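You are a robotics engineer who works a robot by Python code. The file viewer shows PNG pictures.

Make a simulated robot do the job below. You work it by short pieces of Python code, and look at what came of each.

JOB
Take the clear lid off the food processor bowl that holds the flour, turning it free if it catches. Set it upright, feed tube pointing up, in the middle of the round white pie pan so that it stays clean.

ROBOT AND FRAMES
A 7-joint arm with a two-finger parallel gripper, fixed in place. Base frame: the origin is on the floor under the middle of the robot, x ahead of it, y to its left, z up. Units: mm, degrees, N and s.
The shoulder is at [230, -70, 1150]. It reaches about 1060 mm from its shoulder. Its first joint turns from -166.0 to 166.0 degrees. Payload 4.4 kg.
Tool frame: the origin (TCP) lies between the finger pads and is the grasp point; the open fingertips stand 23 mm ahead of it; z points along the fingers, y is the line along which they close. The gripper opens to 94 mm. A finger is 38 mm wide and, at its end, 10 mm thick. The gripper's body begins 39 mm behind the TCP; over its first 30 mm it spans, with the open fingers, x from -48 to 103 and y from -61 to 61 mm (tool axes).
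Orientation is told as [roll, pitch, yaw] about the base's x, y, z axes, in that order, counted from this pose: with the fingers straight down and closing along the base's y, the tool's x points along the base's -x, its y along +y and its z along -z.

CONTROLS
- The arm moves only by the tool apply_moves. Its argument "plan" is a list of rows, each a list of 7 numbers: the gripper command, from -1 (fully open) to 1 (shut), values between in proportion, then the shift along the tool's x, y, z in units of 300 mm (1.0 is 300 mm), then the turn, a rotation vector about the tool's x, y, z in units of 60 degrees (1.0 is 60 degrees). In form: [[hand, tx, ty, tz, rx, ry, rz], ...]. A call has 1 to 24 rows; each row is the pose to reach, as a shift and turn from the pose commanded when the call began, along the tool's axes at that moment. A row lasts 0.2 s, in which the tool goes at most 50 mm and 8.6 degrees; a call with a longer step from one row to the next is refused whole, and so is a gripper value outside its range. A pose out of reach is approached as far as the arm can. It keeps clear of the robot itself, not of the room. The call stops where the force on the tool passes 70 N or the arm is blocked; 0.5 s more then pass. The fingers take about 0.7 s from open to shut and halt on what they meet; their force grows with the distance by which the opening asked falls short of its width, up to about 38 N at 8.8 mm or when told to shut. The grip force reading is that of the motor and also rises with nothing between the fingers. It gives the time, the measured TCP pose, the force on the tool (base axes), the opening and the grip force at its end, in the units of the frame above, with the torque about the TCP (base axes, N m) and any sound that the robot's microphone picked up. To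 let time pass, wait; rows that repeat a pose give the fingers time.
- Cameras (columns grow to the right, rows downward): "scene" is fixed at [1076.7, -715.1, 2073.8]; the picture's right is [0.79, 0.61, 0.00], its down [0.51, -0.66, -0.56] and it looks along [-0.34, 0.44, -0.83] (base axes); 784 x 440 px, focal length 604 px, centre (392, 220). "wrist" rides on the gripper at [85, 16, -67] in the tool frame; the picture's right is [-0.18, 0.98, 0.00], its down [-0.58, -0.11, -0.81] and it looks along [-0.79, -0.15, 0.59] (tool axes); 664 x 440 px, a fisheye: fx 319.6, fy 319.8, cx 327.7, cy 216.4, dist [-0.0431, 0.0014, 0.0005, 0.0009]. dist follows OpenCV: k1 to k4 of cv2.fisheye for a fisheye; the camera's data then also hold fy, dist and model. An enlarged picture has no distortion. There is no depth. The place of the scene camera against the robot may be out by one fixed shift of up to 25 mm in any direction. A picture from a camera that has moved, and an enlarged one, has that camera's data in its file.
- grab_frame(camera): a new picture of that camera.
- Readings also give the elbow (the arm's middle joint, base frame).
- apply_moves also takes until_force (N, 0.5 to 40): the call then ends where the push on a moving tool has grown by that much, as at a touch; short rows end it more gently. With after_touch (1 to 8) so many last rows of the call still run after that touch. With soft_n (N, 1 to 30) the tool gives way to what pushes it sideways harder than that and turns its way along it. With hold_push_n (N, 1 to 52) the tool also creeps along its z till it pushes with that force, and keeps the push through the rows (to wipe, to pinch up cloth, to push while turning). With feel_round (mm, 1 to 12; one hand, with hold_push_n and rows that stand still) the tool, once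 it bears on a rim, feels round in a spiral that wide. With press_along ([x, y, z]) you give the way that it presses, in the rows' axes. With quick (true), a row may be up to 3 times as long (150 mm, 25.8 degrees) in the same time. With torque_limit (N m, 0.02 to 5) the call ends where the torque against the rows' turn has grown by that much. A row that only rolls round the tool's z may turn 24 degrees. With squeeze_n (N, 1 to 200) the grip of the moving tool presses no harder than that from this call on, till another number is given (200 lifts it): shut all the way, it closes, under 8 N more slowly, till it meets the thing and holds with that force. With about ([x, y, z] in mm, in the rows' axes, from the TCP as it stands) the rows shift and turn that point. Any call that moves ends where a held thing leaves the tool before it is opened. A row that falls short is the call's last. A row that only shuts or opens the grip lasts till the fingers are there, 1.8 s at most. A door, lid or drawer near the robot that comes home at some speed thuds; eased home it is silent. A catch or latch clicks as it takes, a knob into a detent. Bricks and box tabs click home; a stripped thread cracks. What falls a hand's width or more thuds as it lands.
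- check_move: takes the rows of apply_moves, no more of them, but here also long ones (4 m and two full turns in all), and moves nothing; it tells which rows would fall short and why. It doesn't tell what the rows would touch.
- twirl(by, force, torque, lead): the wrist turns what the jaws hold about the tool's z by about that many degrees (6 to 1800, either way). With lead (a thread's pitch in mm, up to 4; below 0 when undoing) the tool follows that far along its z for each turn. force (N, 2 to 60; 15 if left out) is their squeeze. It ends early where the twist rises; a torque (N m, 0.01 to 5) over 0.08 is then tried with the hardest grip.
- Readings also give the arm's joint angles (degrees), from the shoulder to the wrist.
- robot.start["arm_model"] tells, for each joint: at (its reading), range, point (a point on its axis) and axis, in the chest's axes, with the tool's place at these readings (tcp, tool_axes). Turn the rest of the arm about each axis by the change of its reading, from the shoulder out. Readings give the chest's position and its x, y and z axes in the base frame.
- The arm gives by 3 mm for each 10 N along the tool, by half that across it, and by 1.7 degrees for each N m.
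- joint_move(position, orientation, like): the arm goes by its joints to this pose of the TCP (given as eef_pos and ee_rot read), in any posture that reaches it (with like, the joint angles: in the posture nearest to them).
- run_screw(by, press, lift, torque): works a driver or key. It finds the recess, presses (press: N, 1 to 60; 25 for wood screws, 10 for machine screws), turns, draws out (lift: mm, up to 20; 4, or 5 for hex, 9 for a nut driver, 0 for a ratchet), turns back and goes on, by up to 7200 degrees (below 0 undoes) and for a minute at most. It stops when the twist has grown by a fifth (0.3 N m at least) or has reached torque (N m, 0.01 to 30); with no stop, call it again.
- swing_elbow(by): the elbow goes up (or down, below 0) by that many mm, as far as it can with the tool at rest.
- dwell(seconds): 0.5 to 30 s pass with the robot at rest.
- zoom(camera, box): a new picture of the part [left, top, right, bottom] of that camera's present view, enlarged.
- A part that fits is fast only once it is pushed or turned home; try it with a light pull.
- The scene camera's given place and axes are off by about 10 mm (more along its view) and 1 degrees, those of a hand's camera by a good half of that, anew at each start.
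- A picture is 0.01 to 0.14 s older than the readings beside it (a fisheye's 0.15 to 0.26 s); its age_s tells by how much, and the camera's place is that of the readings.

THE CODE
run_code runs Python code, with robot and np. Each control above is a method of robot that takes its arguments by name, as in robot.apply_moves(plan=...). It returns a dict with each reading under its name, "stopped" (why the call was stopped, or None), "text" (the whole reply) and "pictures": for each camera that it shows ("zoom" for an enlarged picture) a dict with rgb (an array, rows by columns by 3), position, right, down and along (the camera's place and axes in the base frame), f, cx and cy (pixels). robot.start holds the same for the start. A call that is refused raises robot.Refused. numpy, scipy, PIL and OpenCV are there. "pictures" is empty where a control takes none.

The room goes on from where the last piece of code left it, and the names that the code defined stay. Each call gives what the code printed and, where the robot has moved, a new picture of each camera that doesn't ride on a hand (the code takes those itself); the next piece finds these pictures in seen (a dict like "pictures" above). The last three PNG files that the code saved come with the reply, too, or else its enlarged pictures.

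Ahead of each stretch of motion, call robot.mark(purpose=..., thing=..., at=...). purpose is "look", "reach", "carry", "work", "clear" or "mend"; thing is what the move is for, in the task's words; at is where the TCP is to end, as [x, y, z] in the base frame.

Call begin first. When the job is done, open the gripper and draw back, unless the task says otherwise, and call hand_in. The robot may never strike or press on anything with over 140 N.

Request:
begin()

```text
The code runs in /workdir/runs/start0.
t: 0.0
eef_pos: [487.3, -256.6, 1254.6]
ee_rot: [-0.1, 0.1, -0.1]
contact_force: [-0.5, 0.0, 0.4]
wrist_torque: [-0.04, 0.02, -0.01]
opening: 94.1
finger_force: 0.1
joint angles: [33.4, -12.0, -2.2, 133.9, -0.7, 58.0, -35.1]
elbow: [180.7, -40.0, 1616.6]
chest position: [230.4, -0.4, 1149.7]
chest axes: [[1.0, -0.0002, -0.0009], [0.0002, 1.0, 0.0004], [0.0009, -0.0004, 1.0]]
at 0 s; pictures: scene
```

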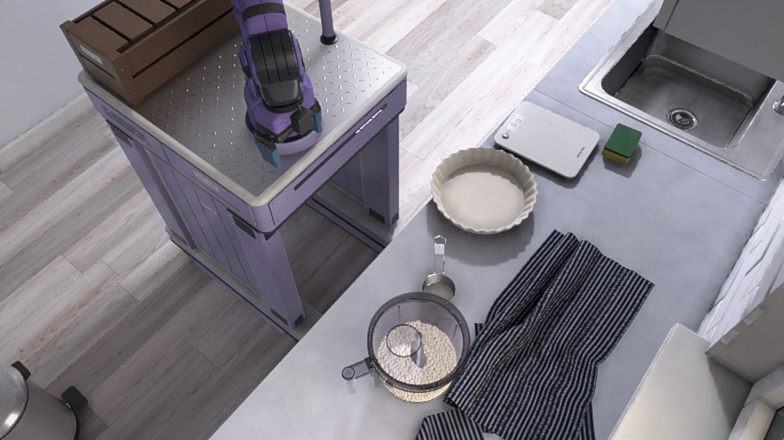

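```python
print(robot.start.keys())
print(robot.start['text'])
print(robot.start['arm_model'])
r=robot.zoom(camera="scene", box=[330,270,490,420])
z=r['pictures']['zoom']; print({k:v for k,v in z.items() if k!='rgb'}, z['rgb'].shape)
r2=robot.zoom(camera="scene", box=[410,130,560,250])
w=robot.grab_frame(camera="wrist")
print({k:v for k,v in w['pictures']['wrist'].items() if k!='rgb'})
from PIL import Image
Image.fromarray(z['rgb']).save('a.png');Image.fromarray(r2['pictures']['zoom']['rgb']).save('b.png');Image.fromarray(w['pictures']['wrist']['rgb']).save('c.png')
Z0=z;Z1=r2['pictures']['zoom'];W0=w['pictures']['wrist']
```

```text
dict_keys(['stopped', 'text', 't', 'eef_pos', 'ee_rot', 'contact_force', 'wrist_torque', 'opening', 'finger_force', 'joint angles', 'elbow', 'chest position', 'chest axes', 'pictures', 'arm_model'])
t: 0.0
eef_pos: [487.3, -256.6, 1254.6]
ee_rot: [-0.1, 0.1, -0.1]
contact_force: [-0.5, 0.0, 0.4]
wrist_torque: [-0.04, 0.02, -0.01]
opening: 94.1
finger_force: 0.1
joint angles: [33.4, -12.0, -2.2, 133.9, -0.7, 58.0, -35.1]
elbow: [180.7, -40.0, 1616.6]
chest position: [230.4, -0.4, 1149.7]
chest axes: [[1.0, -0.0002, -0.0009], [0.0002, 1.0, 0.0004], [0.0009, -0.0004, 1.0]]
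{'at': [33.38, -12.0, -2.19, 133.92, -0.65, 58.04, -35.13], 'range': [[-164.0, 164.0], [-84.0, 118.0], [-147.0, 147.0], [2.0, 147.0], [-164.0, 164.0], [-115.0, 115.0], [-172.0, 172.0]], 'point': [[-0.9, -69.6, -159.5], [-1.1, -69.6, 0.5], [-25.5, -53.5, 137.4], [-49.1, -39.9, 465.4], [60.5, -117.8, 431.0], [255.6, -255.6, 282.5], [255.6, -255.7, 212.5]], 'axis': [[0.0009, -0.0004, -1.0], [0.5502, 0.835, 0.0002], [-0.1744, 0.1147, 0.978], [0.581, 0.8139, 0.0081], [0.6937, -0.4899, -0.528], [0.5761, 0.8174, -0.0016], [0.0003, -0.0021, -1.0]], 'slides': [False, False, False, False, False, False, False], 'tcp': [255.6, -256.0, 105.5], 'tool_axes': [[-1.0, 0.0008, -0.0003], [0.0008, 1.0, -0.0021], [0.0003, -0.0021, -1.0]]}
{'position': array([1076.7, -715.1, 2073.8]), 'right': array([0.7922, 0.6103, 0.    ]), 'down': array([ 0.5076, -0.659 , -0.555 ]), 'along': array([-0.3387,  0.4397, -0.8318]), 'f': 1771.5, 'cx': 339.2, 'cy': -146.7, 'age_s': 0.136} (440, 784, 3)
{'position': array([ 404.5, -241.4, 1323.1]), 'right': array([ 0.1854,  0.9826, -0.0022]), 'down': array([ 0.5829, -0.1082,  0.8054]), 'along': array([ 0.7911, -0.1505, -0.5928]), 'f': 319.6, 'cx': 327.7, 'cy': 216.4, 'fy': 319.8, 'dist': array([-0.0431,  0.0014,  0.0005,  0.0009]), 'model': 'fisheye', 'age_s': 0.248}
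at 0 s; pictures: a.png, b.png, c.png
```

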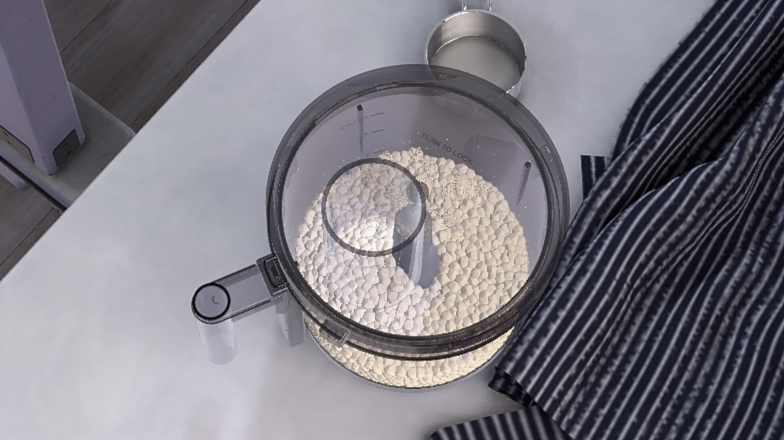

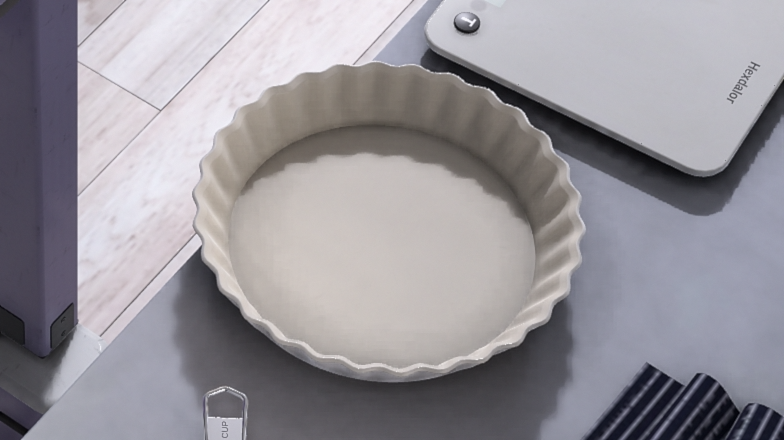

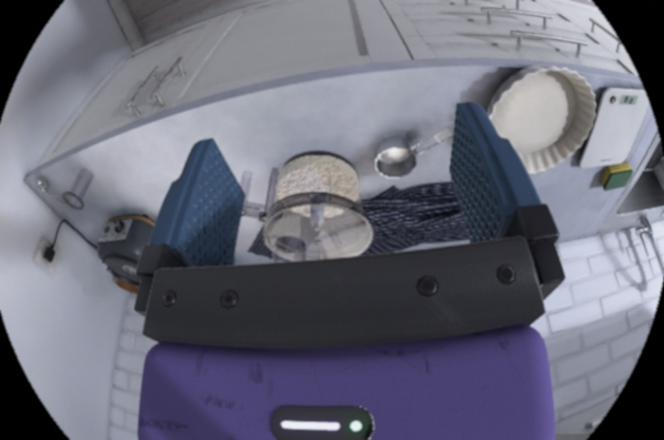

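```python
def zz(cam,box,name,scale=1):
    r=robot.zoom(camera=cam, box=box); z=r['pictures']['zoom']
    im=Image.fromarray(z['rgb'])
    if scale!=1: im=im.resize((int(im.width*scale),int(im.height*scale)),Image.LANCZOS)
    im.save(name); print(name,{k:v for k,v in z.items() if k!='rgb'}, z['rgb'].shape); return z
Z2=zz('scene',[335,280,475,410],'a.png',2)
Z3=zz('wrist',[230,140,390,270],'b.png',2)
Z4=zz('wrist',[470,50,610,190],'c.png',2)
```

```text
a.png {'position': array([1076.7, -715.1, 2073.8]), 'right': array([0.7922, 0.6103, 0.    ]), 'down': array([ 0.5076, -0.659 , -0.555 ]), 'along': array([-0.3387,  0.4397, -0.8318]), 'f': 2044.1, 'cx': 348.0, 'cy': -203.1, 'age_s': 0.136} (440, 784, 3)
b.png {'position': array([ 404.5, -241.4, 1323.1]), 'right': array([ 0.1854,  0.9826, -0.0022]), 'down': array([ 0.5829, -0.1082,  0.8054]), 'along': array([ 0.7911, -0.1505, -0.5928]), 'f': 1260.6, 'cx': 408.7, 'cy': 380.8, 'age_s': 0.248} (664, 664, 3)
c.png {'position': array([ 404.5, -241.4, 1323.1]), 'right': array([ 0.1854,  0.9826, -0.0022]), 'down': array([ 0.5829, -0.1082,  0.8054]), 'along': array([ 0.7911, -0.1505, -0.5928]), 'f': 600.5, 'cx': -290.4, 'cy': 639.8, 'age_s': 0.248} (664, 664, 3)
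at 0 s; pictures: a.png, b.png, c.png
```

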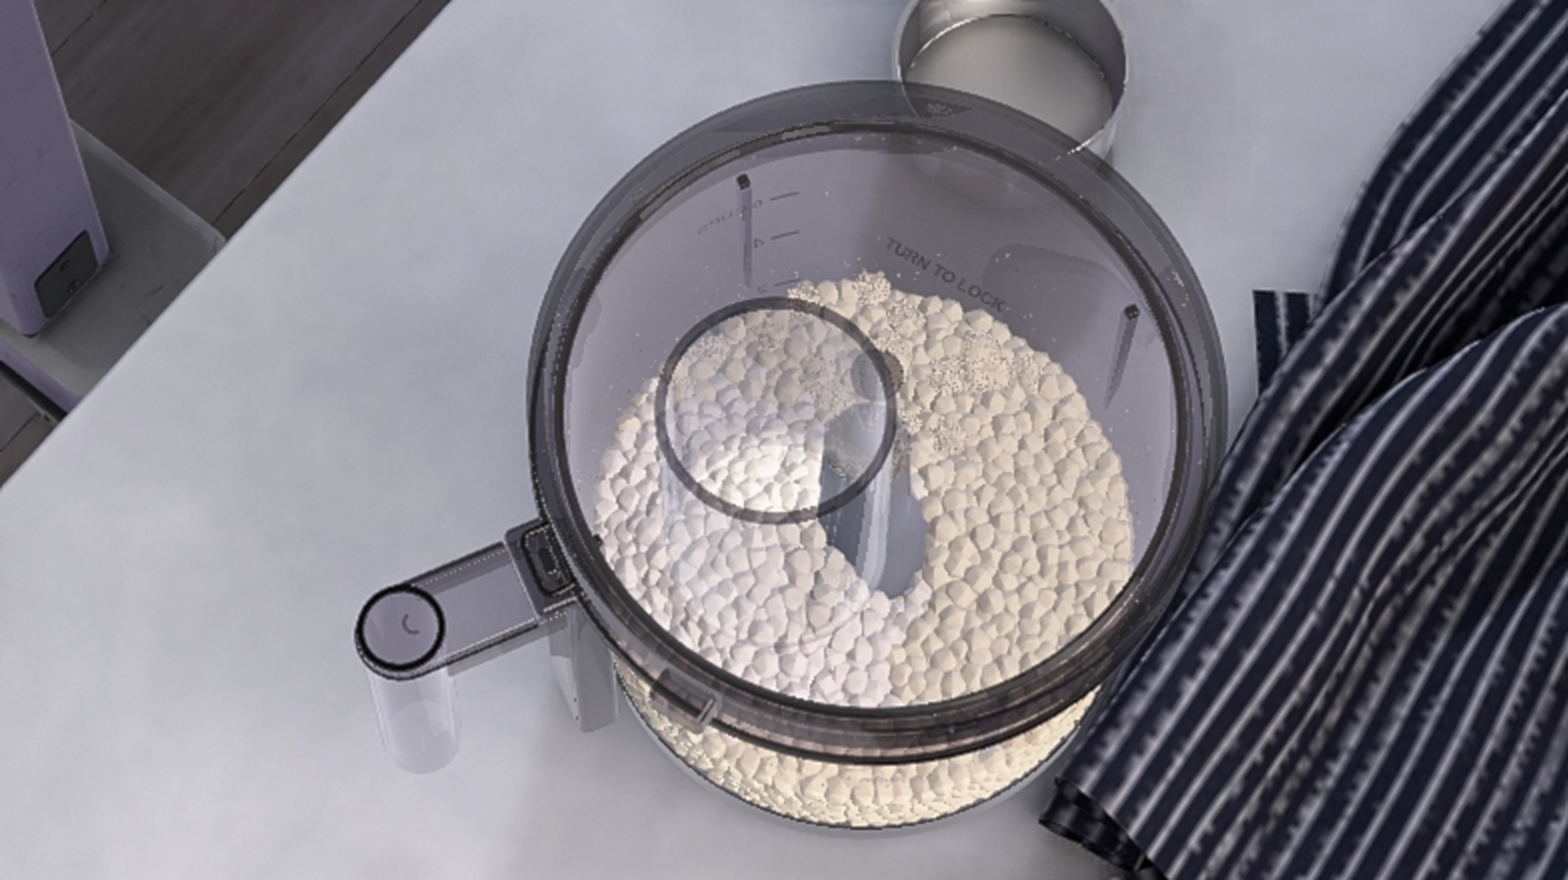

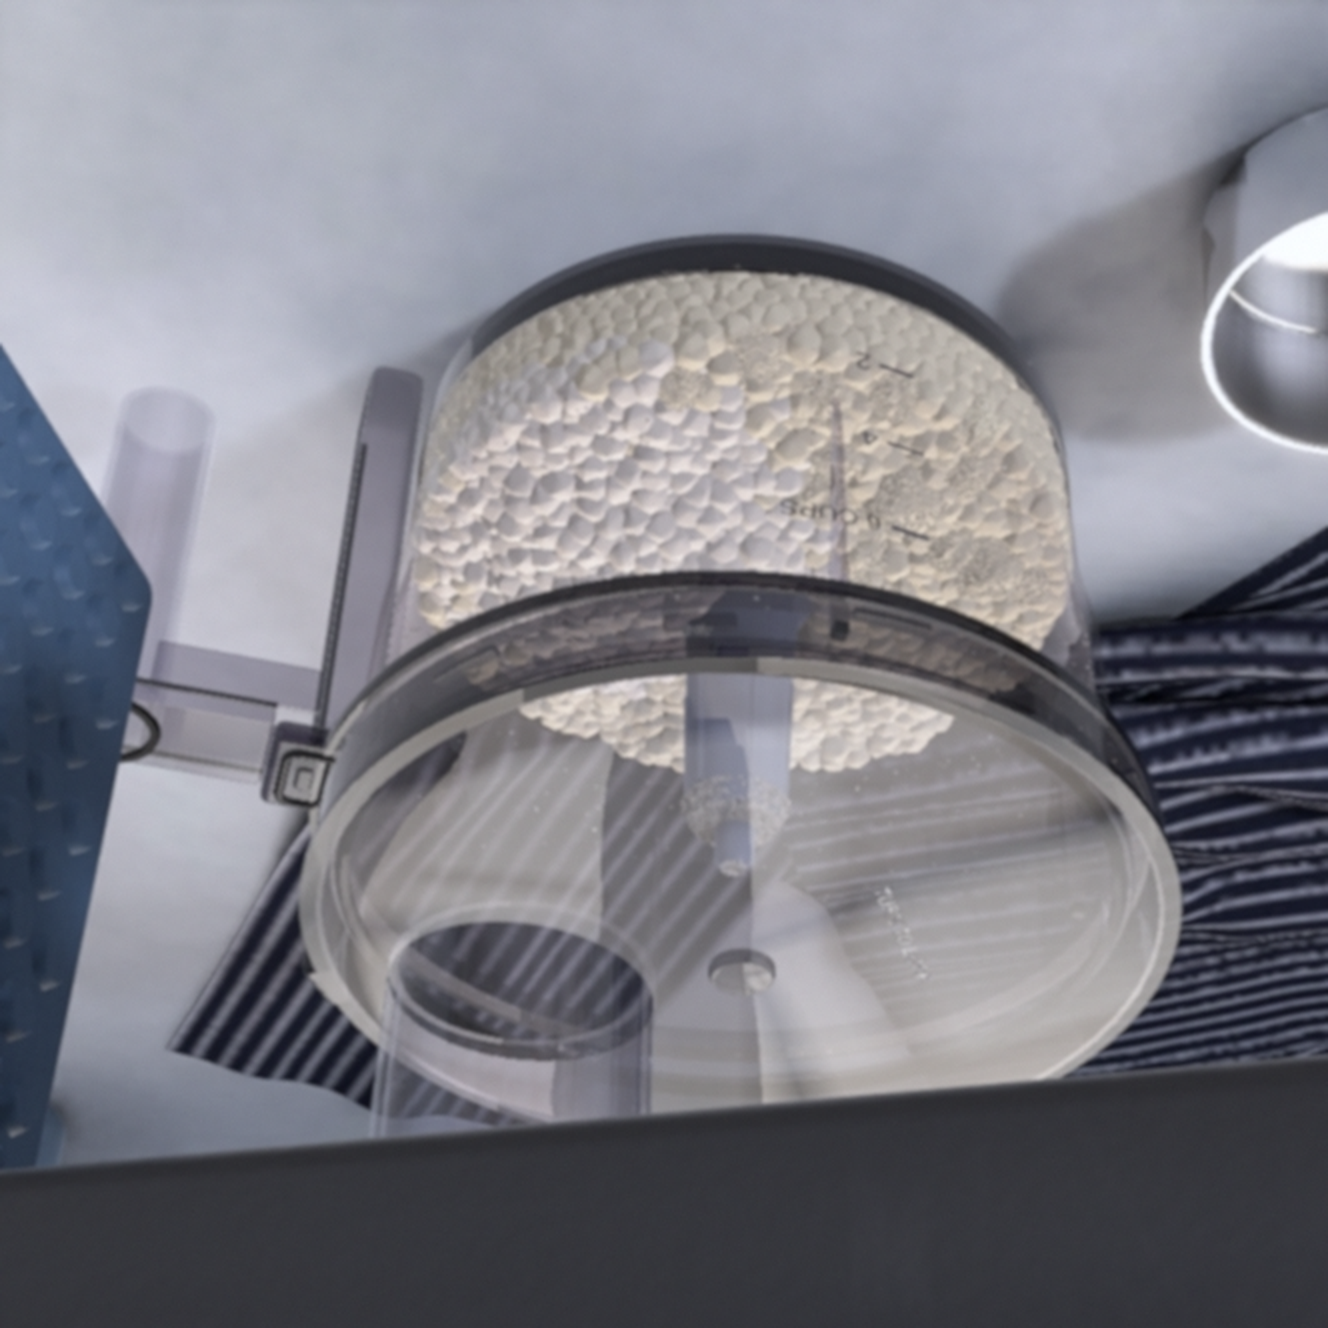

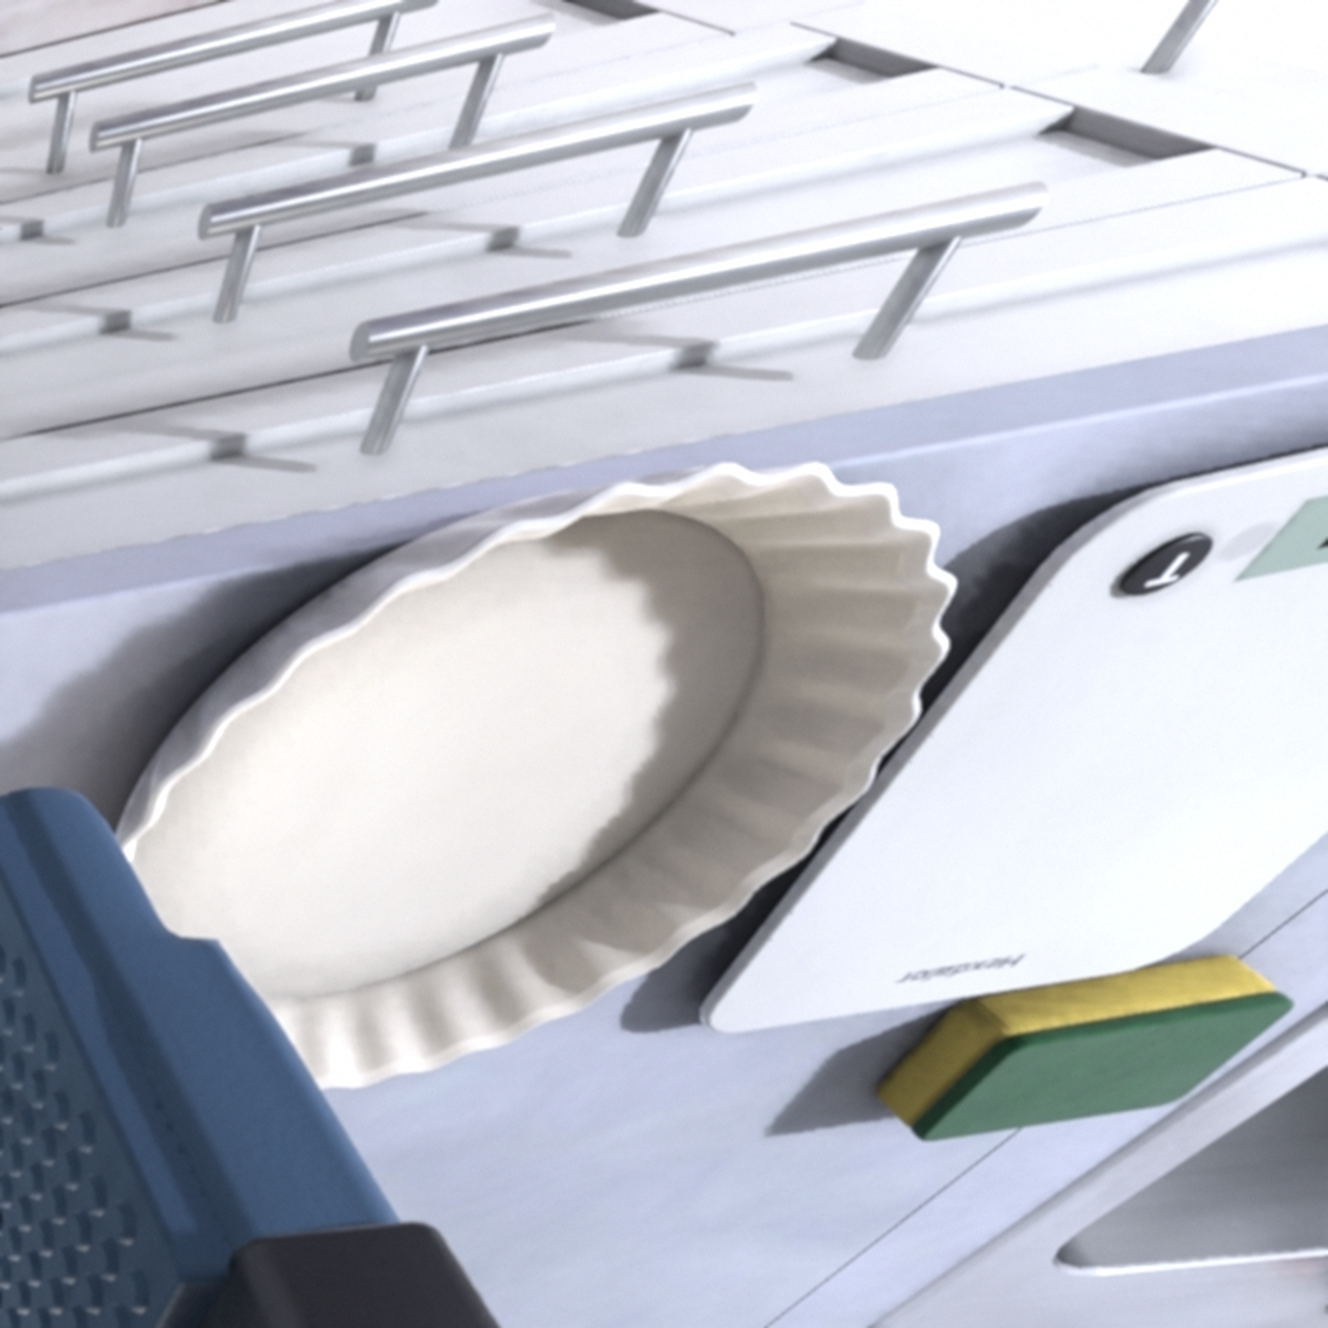

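```python
import cv2
from scipy.optimize import least_squares
def ray(c,u,v):
    if c.get('model')=='fisheye':
        K=np.array([[c['f'],0,c['cx']],[0,c['fy'],c['cy']],[0,0,1]])
        p=cv2.fisheye.undistortPoints(np.array([[[u,v]]],float),K,np.array(c['dist'],float))[0,0]
        x,y=p
    else:
        x=(u-c['cx'])/c['f'];y=(v-c['cy'])/c['f']
    d=np.array(c['right'])*x+np.array(c['down'])*y+np.array(c['along'])
    return np.array(c['position'],float),d/np.linalg.norm(d)
def proj(c,P):
    P=np.atleast_2d(P)-np.array(c['position'])
    X=np.stack([P@c['right'],P@c['down'],P@c['along']],1)
    if c.get('model')=='fisheye':
        r=np.hypot(X[:,0],X[:,1]);th=np.arctan2(r,X[:,2]);k=c['dist']
        td=th*(1+k[0]*th**2+k[1]*th**4+k[2]*th**6+k[3]*th**8)
        return np.stack([c['f']*td*X[:,0]/r+c['cx'],c['fy']*td*X[:,1]/r+c['cy']],1)
    return np.stack([c['f']*X[:,0]/X[:,2]+c['cx'],c['f']*X[:,1]/X[:,2]+c['cy']],1)
def tri(*obs):
    A=np.zeros((3,3));b=np.zeros(3);R=[]
    for c,u,v in obs:
        o,d=ray(c,u,v);M=np.eye(3)-np.outer(d,d);A+=M;b+=M@o;R.append((o,M))
    P=np.linalg.solve(A,b)
    return P.round(1),[round(float(np.linalg.norm(M@(P-o))),1) for o,M in R]
def onz(c,u,v,z):
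    o,d=ray(c,u,v);return o+d*(z-o[2])/d[2]
print('hub',tri((Z2,878/2,372/2),(Z3,742/2,972/2)))
print('interlock',tri((Z2,545/2,560/2),(Z3,300/2,776/2)))
print('handle',tri((Z2,401/2,627/2),(Z3,112/2,730/2)))
print('T',tri((Z1,466,21),(Z4,1165/2,565/2)))
print('hexd H',tri((Z1,753,65),(Z4,1012/2,958/2)))
print('ribtop',tri((Z2,743/2,181/2),(Z3,840/2,630/2)))
print('6 mark end',tri((Z2,798/2,193/2),(Z3,930/2,538/2)))
print('4 mark end',tri((Z2,798/2,233/2),(Z3,922/2,453/2)))
print('T of turn',tri((Z2,890/2,245/2),(Z3,883/2,890/2)))
print('K of lock',tri((Z2,1000/2,305/2),(Z3,921/2,978/2)))
Z5=zz('scene',[335,335,405,395],'a.png',1.5)
Z6=zz('scene',[380,285,460,335],'b.png',1.5)
Z7=zz('scene',[385,355,475,405],'c.png',1.5)
```

```text
hub (array([ 849.1, -341. , 1043.6]), [1.1, 1.1])
interlock (array([ 803.5, -427.3, 1013.1]), [0.2, 0.2])
handle (array([ 784.5, -463.1, 1009.7]), [1.4, 1.4])
T (array([676.8, 274.4, 913.8]), [3.1, 3.1])
hexd H (array([852.6, 362.6, 911.5]), [2.7, 2.7])
ribtop (array([ 777.6, -306.7, 1013.1]), [1.3, 1.3])
6 mark end (array([ 785. , -289.5,  985.8]), [1.3, 1.3])
4 mark end (array([ 786.1, -290.5,  961.3]), [1.6, 1.6])
T of turn (array([ 829. , -307.5, 1039.9]), [1.0, 1.0])
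K of lock (array([ 863.2, -304.5, 1040.8]), [1.5, 1.5])
a.png {'position': array([1076.7, -715.1, 2073.8]), 'right': array([0.7922, 0.6103, 0.    ]), 'down': array([ 0.5076, -0.659 , -0.555 ]), 'along': array([-0.3387,  0.4397, -0.8318]), 'f': 4428.8, 'cx': 553.3, 'cy': -843.3, 'age_s': 0.136} (440, 784, 3)
b.png {'position': array([1076.7, -715.1, 2073.8]), 'right': array([0.7922, 0.6103, 0.    ]), 'down': array([ 0.5076, -0.659 , -0.555 ]), 'along': array([-0.3387,  0.4397, -0.8318]), 'f': 5314.6, 'cx': 145.6, 'cy': -572.0, 'age_s': 0.136} (440, 784, 3)
c.png {'position': array([1076.7, -715.1, 2073.8]), 'right': array([0.7922, 0.6103, 0.    ]), 'down': array([ 0.5076, -0.659 , -0.555 ]), 'along': array([-0.3387,  0.4397, -0.8318]), 'f': 5260.9, 'cx': 61.0, 'cy': -1173.8, 'age_s': 0.136} (440, 784, 3)
at 0 s; pictures: a.png, b.png, c.png
```

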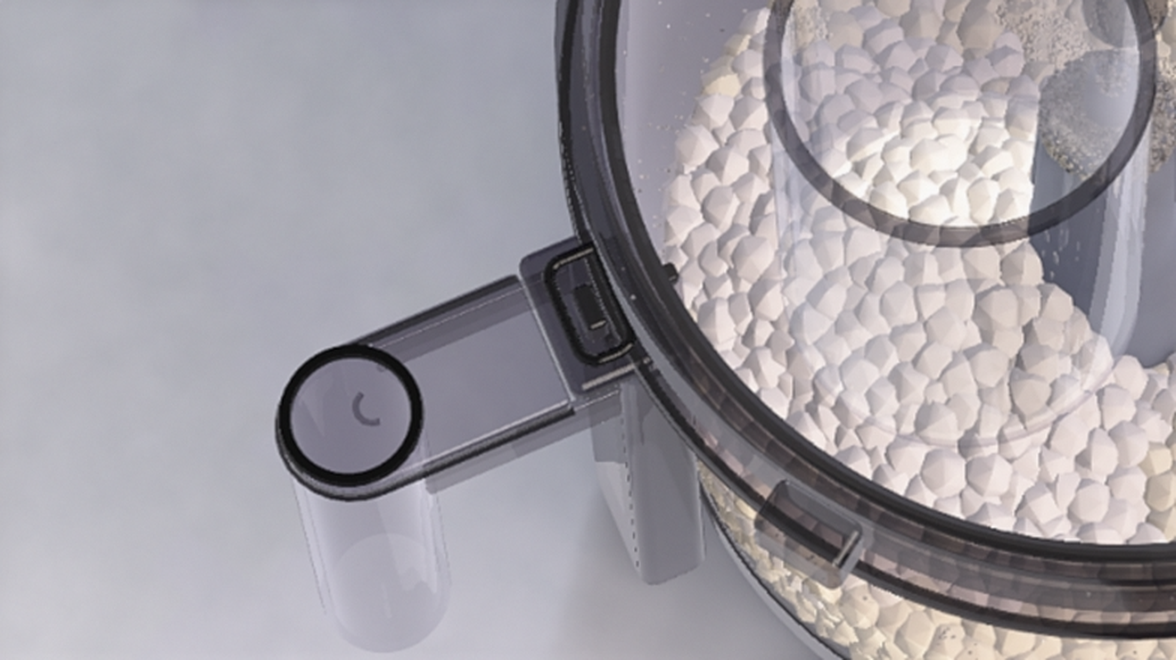

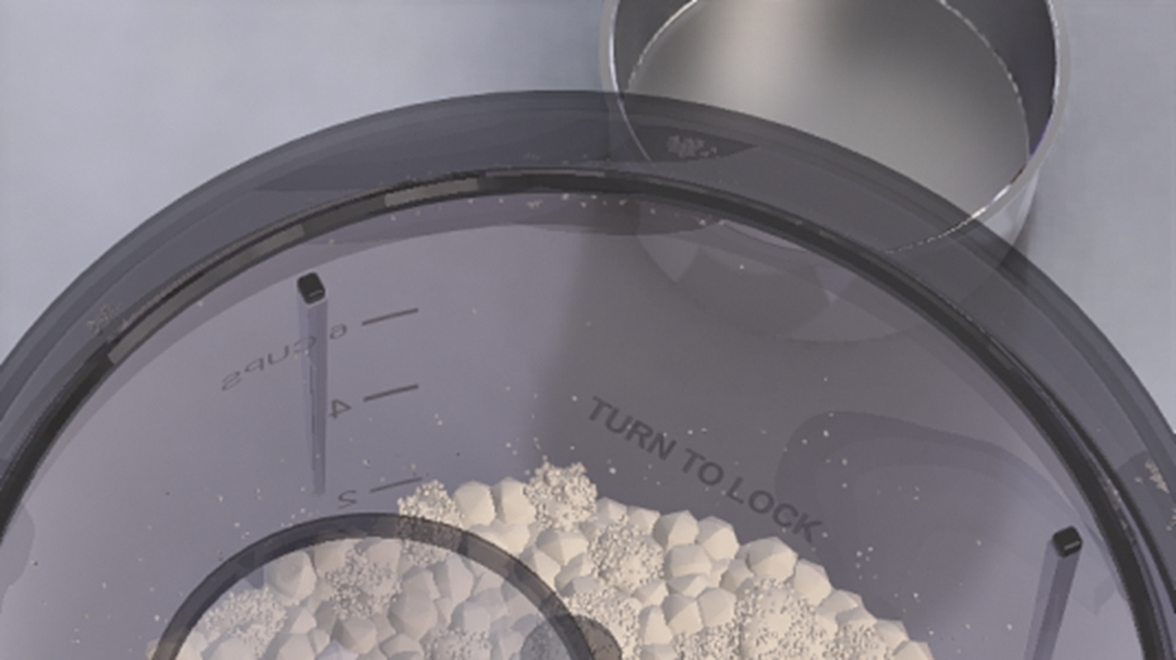

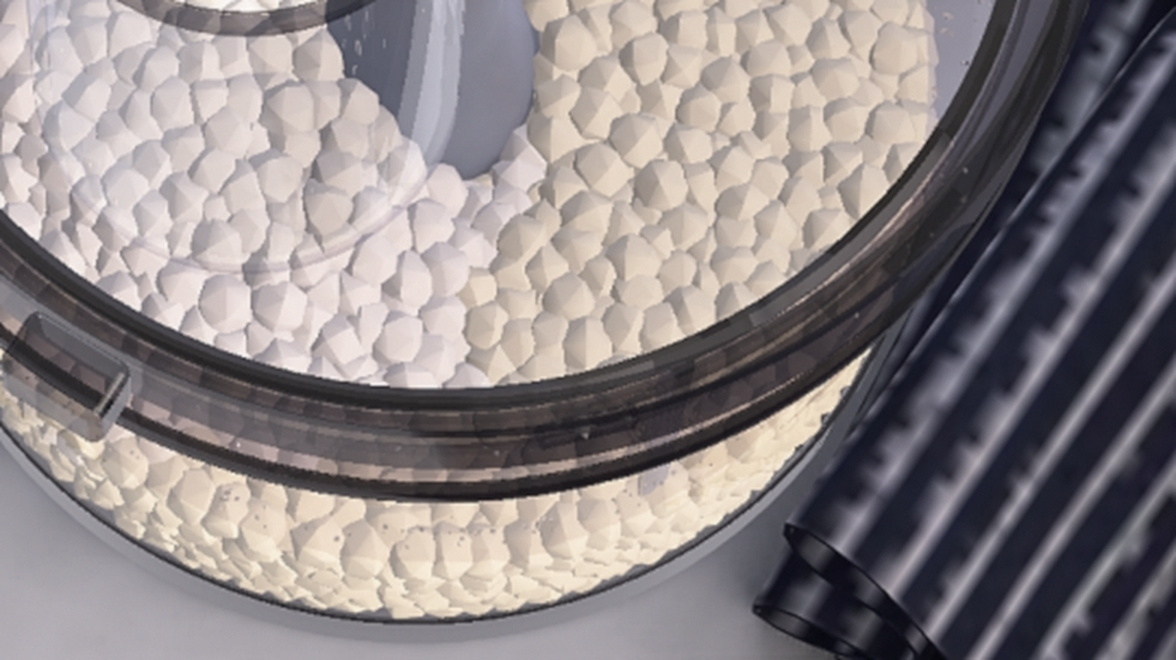

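```python
def circ_res(c,pts,cx,cy,z,r):
    out=[]
    t=np.linspace(0,2*np.pi,1441)
    C=proj(c,np.stack([cx+r*np.cos(t),cy+r*np.sin(t),np.full_like(t,z)],1))
    for u,v in pts:
        P=onz(c,u,v,z); s=np.sign(np.hypot(P[0]-cx,P[1]-cy)-r)
        a=C[:-1];b=C[1:];d=b-a;q=np.array([u,v])
        tt=np.clip(((q-a)*d).sum(1)/(d*d).sum(1),0,1)
        dist=np.linalg.norm(a+tt[:,None]*d-q,axis=1).min()
        rng=np.linalg.norm(P-c['position'])
        out.append(s*dist*rng/c['f'])
    return np.array(out)
def fitc(obs,x0,fixz=None):
    def f(p):
        z=p[2] if fixz is None else fixz
        return np.concatenate([circ_res(c,pts,p[0],p[1],z,p[3]) for c,pts in obs])
    s=least_squares(f,x0,diff_step=1e-4);return s.x.round(1),np.abs(s.fun).max().round(2)
h=lambda L,s=2:[(u/s,v/s) for u,v in L]
# lid top outer edge
lidS=h([(880,81),(700,126),(580,250),(1060,132),(1190,270),(1221,400),(1160,570),(1040,680),(880,718),(700,668),(580,545),(540,400)])
lidW=h([(300,895),(340,790),(450,712),(600,668),(750,657),(900,675),(1050,730),(1150,820),(1181,910),(1150,1005),(1070,1070),(340,1005)])
print('lid top',fitc([(Z2,lidS),(Z3,lidW)],[849,-345,1035,92]))
tubeTop=h([(776,297),(690,330),(655,408),(690,488),(778,523),(865,488),(898,410),(862,328)])
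tubeBaseW=h([(392,985),(430,938),(510,920),(600,940),(650,995),(610,1045),(535,1058),(440,1035)])
for z in (1035,1040,1045): print('tube base',z,fitc([(Z3,tubeBaseW)],[849,-390,z,30],fixz=z))
for z in (1090,1100,1110,1120,1130): print('tube top',z,fitc([(Z2,tubeTop)],[849,-390,z,30],fixz=z))
for z in (1015,1025): print('tab',onz(Z2,688/2,698/2,z), onz(Z3,315/2,980/2,z))
baseW=h([(480,330),(560,275),(650,243),(740,234),(850,248),(950,290),(1010,340)])
baseS=h([(640,730),(720,800),(860,837),(960,820),(1030,785)])
print('bowl base',fitc([(Z2,baseS),(Z3,baseW)],[849,-345,900,85]))
panS=[(380,125),(300,140),(250,180),(230,235),(250,295),(450,140),(510,185),(535,250),(515,310)]
panW=h([(620,510),(700,522),(750,560),(765,620),(745,710),(690,790),(600,870),(500,930),(400,975),(320,997)])
print('pan floor',fitc([(Z1,panS),(Z4,panW)],[730,80,900,100]))
rimS=[(378,62),(300,75),(240,112),(200,168),(193,222),(215,285),(270,340),(350,368),(430,372),(500,345),(560,295),(584,230),(565,165),(520,110),(455,75)]
rimW=h([(730,465),(820,467),(890,488),(935,525),(953,580),(945,645),(918,715),(875,785),(810,850),(720,922),(600,995),(470,1052),(350,1087),(130,850),(220,730),(330,630),(450,565),(620,490)])
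print('pan rim',fitc([(Z1,rimS),(Z4,rimW)],[730,80,945,120]))
```

```text
lid top (array([ 848.7, -340.4, 1033.9,   92.4]), np.float64(3.57))
tube base 1035 (array([ 861.3, -394.3, 1035. ,   28.4]), np.float64(0.47))
tube base 1040 (array([ 853.3, -391.7, 1029.1,   27.9]), np.float64(0.46))
tube base 1045 (array([ 845.4, -389. , 1034.1,   27.5]), np.float64(0.45))
tube top 1090 (array([ 845. , -380.5, -345.9,   30.9]), np.float64(0.35))
tube top 1100 (array([ 847.3, -383.9, 1100. ,   30.5]), np.float64(0.34))
tube top 1110 (array([ 849.7, -387.3, 1112.7,   30.2]), np.float64(0.34))
tube top 1120 (array([ 852. , -390.7, 1120. ,   29.9]), np.float64(0.34))
tube top 1130 (array([ 854.4, -394.1, 1130. ,   29.6]), np.float64(0.34))
tab [ 857.59538362 -434.12716547 1015.        ] [ 878.88867877 -451.09204922 1015.        ]
tab [ 859.66475098 -436.78085676 1025.        ] [ 863.49144804 -444.28607553 1025.        ]
bowl base (array([ 850.8, -344.2,  899.7,   78.2]), np.float64(1.2))
pan floor (array([730.5,  86.7, 903. ,  97.6]), np.float64(4.97))
pan rim (array([729. ,  85.4, 938.2, 122.6]), np.float64(5.66))
at 0 s; pictures: none, as the robot has not moved
```

```python
from scipy.spatial.transform import Rotation as Rot
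R0=np.diag([-1.,1,-1])
def Rof(rpy): return Rot.from_euler('xyz',rpy,degrees=True).as_matrix()@R0
cmdP=np.array(robot.start['eef_pos'],float); cmdR=Rof(robot.start['ee_rot'])
last=robot.start
def rows_for(poses,g):
    rows=[]
    for i,(P,R) in enumerate(poses):
        t=cmdR.T@(np.array(P)-cmdP)/300
        rv=Rot.from_matrix(cmdR.T@R).as_rotvec(degrees=True)/60
        gi=g[i] if hasattr(g,'__len__') else g
        rows.append([float(gi)]+[float(x) for x in t]+[float(x) for x in rv])
    return rows
def run(poses,g,**kw):
    global cmdP,cmdR,last
    r=robot.apply_moves(plan=rows_for(poses,g),**kw); last=r
    if r['stopped']: cmdP=np.array(r['eef_pos'],float); cmdR=Rof(r['ee_rot'])
    else: cmdP=np.array(poses[-1][0],float); cmdR=poses[-1][1]
    print(r['text']); return r
def line(P,R,n,ease=True):
    P=np.array(P,float); rv=Rot.from_matrix(R@cmdR.T).as_rotvec(); out=[]
    for i in range(1,n+1):
        s=i/n
        if ease: s=0.5-0.5*np.cos(np.pi*s)
        out.append((cmdP+(P-cmdP)*s,Rot.from_rotvec(rv*s).as_matrix()@cmdR))
    return out
print(robot.check_move(plan=rows_for([((730,-346,1215),Rof([0,0,2])),((852,-391,1175),Rof([0,0,3])),((852,-391,1090),Rof([0,0,3])),((852,-391,1170),Rof([0,0,3])),((732,36,1170),Rof([0,0,3])),((732,36,980),Rof([0,0,3]))],-1))['text'])
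robot.mark(purpose="reach",thing="clear lid's feed tube",at=[852,-391,1095])
r=run(line((730,-346,1212),Rof([0,0,2]),9),-1)
W1=robot.grab_frame(camera='wrist')['pictures']['wrist']
Image.fromarray(W1['rgb']).resize((1328,880),Image.LANCZOS).save('a.png')
```

```text
every row is in reach
t: 3.0
eef_pos: [729.6, -346.1, 1213.2]
ee_rot: [-0.1, 0.1, 2.0]
contact_force: [0.3, 0.3, -1.2]
wrist_torque: [0.04, 0.01, 0.0]
opening: 94.1
finger_force: 0.1
joint angles: [28.9, 19.6, 0.0, 102.5, -0.2, 57.9, -30.7]
elbow: [402.8, -166.1, 1575.4]
joints allow a turn about the tool's z of: [260.0, -200.0]
chest position: [230.8, -0.7, 1149.6]
chest axes: [[1.0, 0.0, -0.0013], [0.0, 1.0, 0.0006], [0.0013, -0.0006, 1.0]]
at 3 s; pictures: scene, a.png
```

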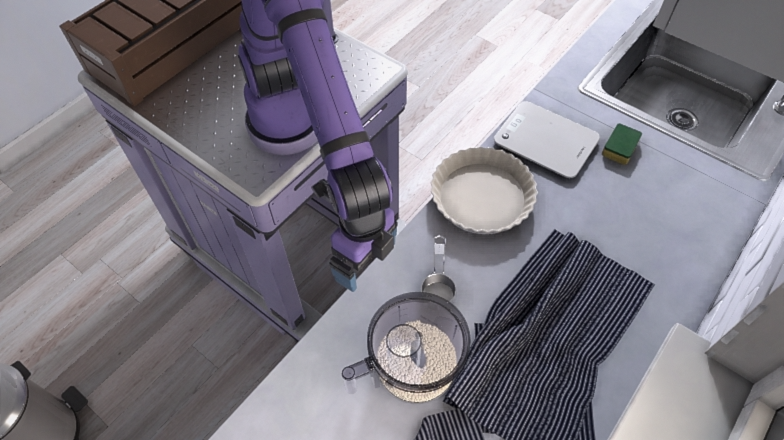

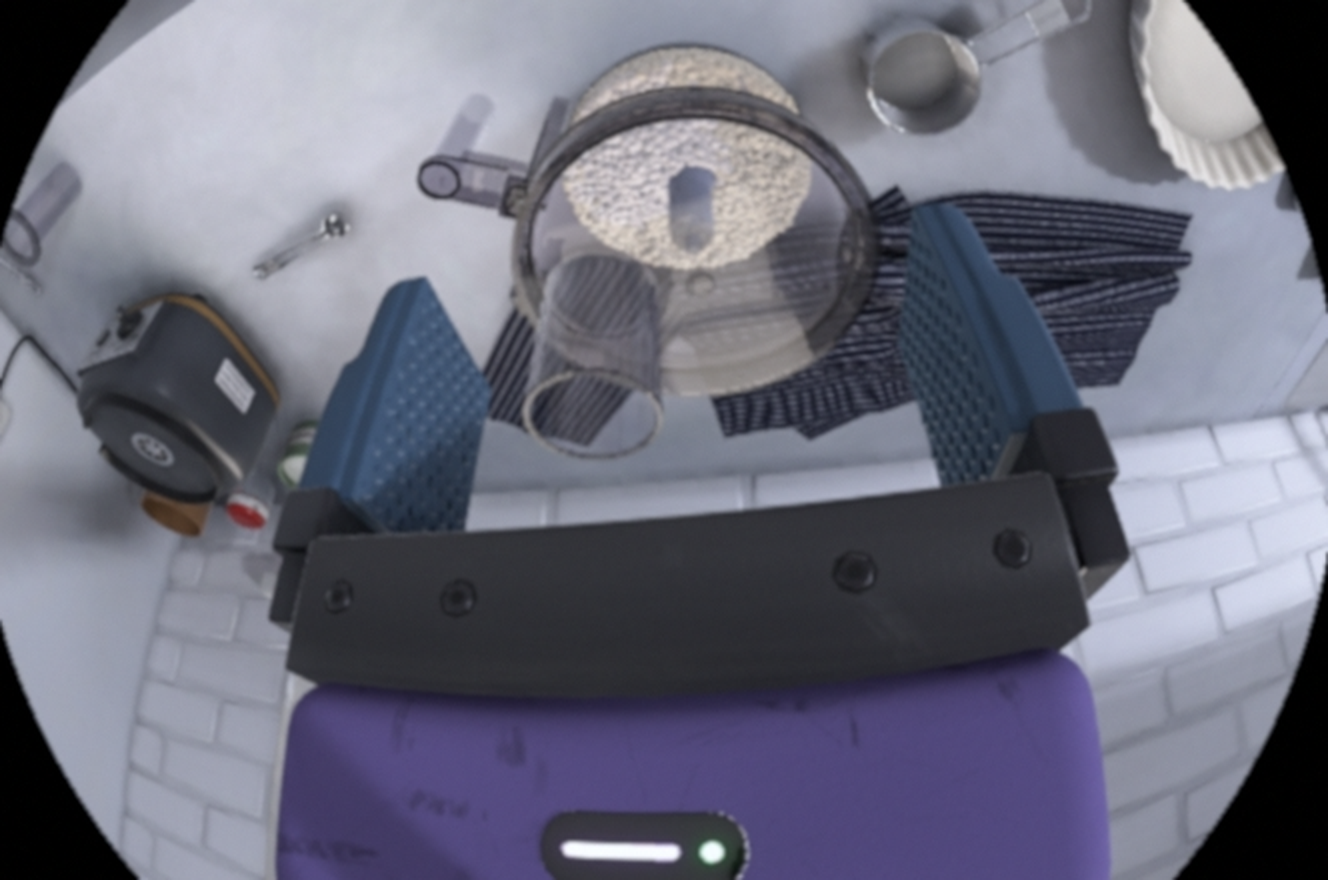

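```python
Z8=zz('wrist',[205,10,445,240],'a.png',2)
Z9=zz('wrist',[280,20,420,110],'b.png',2)
Z10=zz('scene',[310,200,420,300],'c.png',2)
```

```text
a.png {'position': array([ 645.1, -333. , 1281.3]), 'right': array([ 0.1487,  0.9889, -0.0024]), 'down': array([ 0.5885, -0.0865,  0.8039]), 'along': array([ 0.7947, -0.1209, -0.5948]), 'f': 687.1, 'cx': 340.6, 'cy': 591.2, 'age_s': 0.234} (664, 664, 3)
b.png {'position': array([ 645.1, -333. , 1281.3]), 'right': array([ 0.1487,  0.9889, -0.0024]), 'down': array([ 0.5885, -0.0865,  0.8039]), 'along': array([ 0.7947, -0.1209, -0.5948]), 'f': 1253.2, 'cx': 221.5, 'cy': 1020.5, 'age_s': 0.234} (664, 664, 3)
c.png {'position': array([1076.7, -715.1, 2073.8]), 'right': array([0.7922, 0.6103, 0.    ]), 'down': array([ 0.5076, -0.659 , -0.555 ]), 'along': array([-0.3387,  0.4397, -0.8318]), 'f': 2657.3, 'cx': 510.8, 'cy': 88.0, 'age_s': 0.122} (440, 784, 3)
at 3 s; pictures: a.png, b.png, c.png
```

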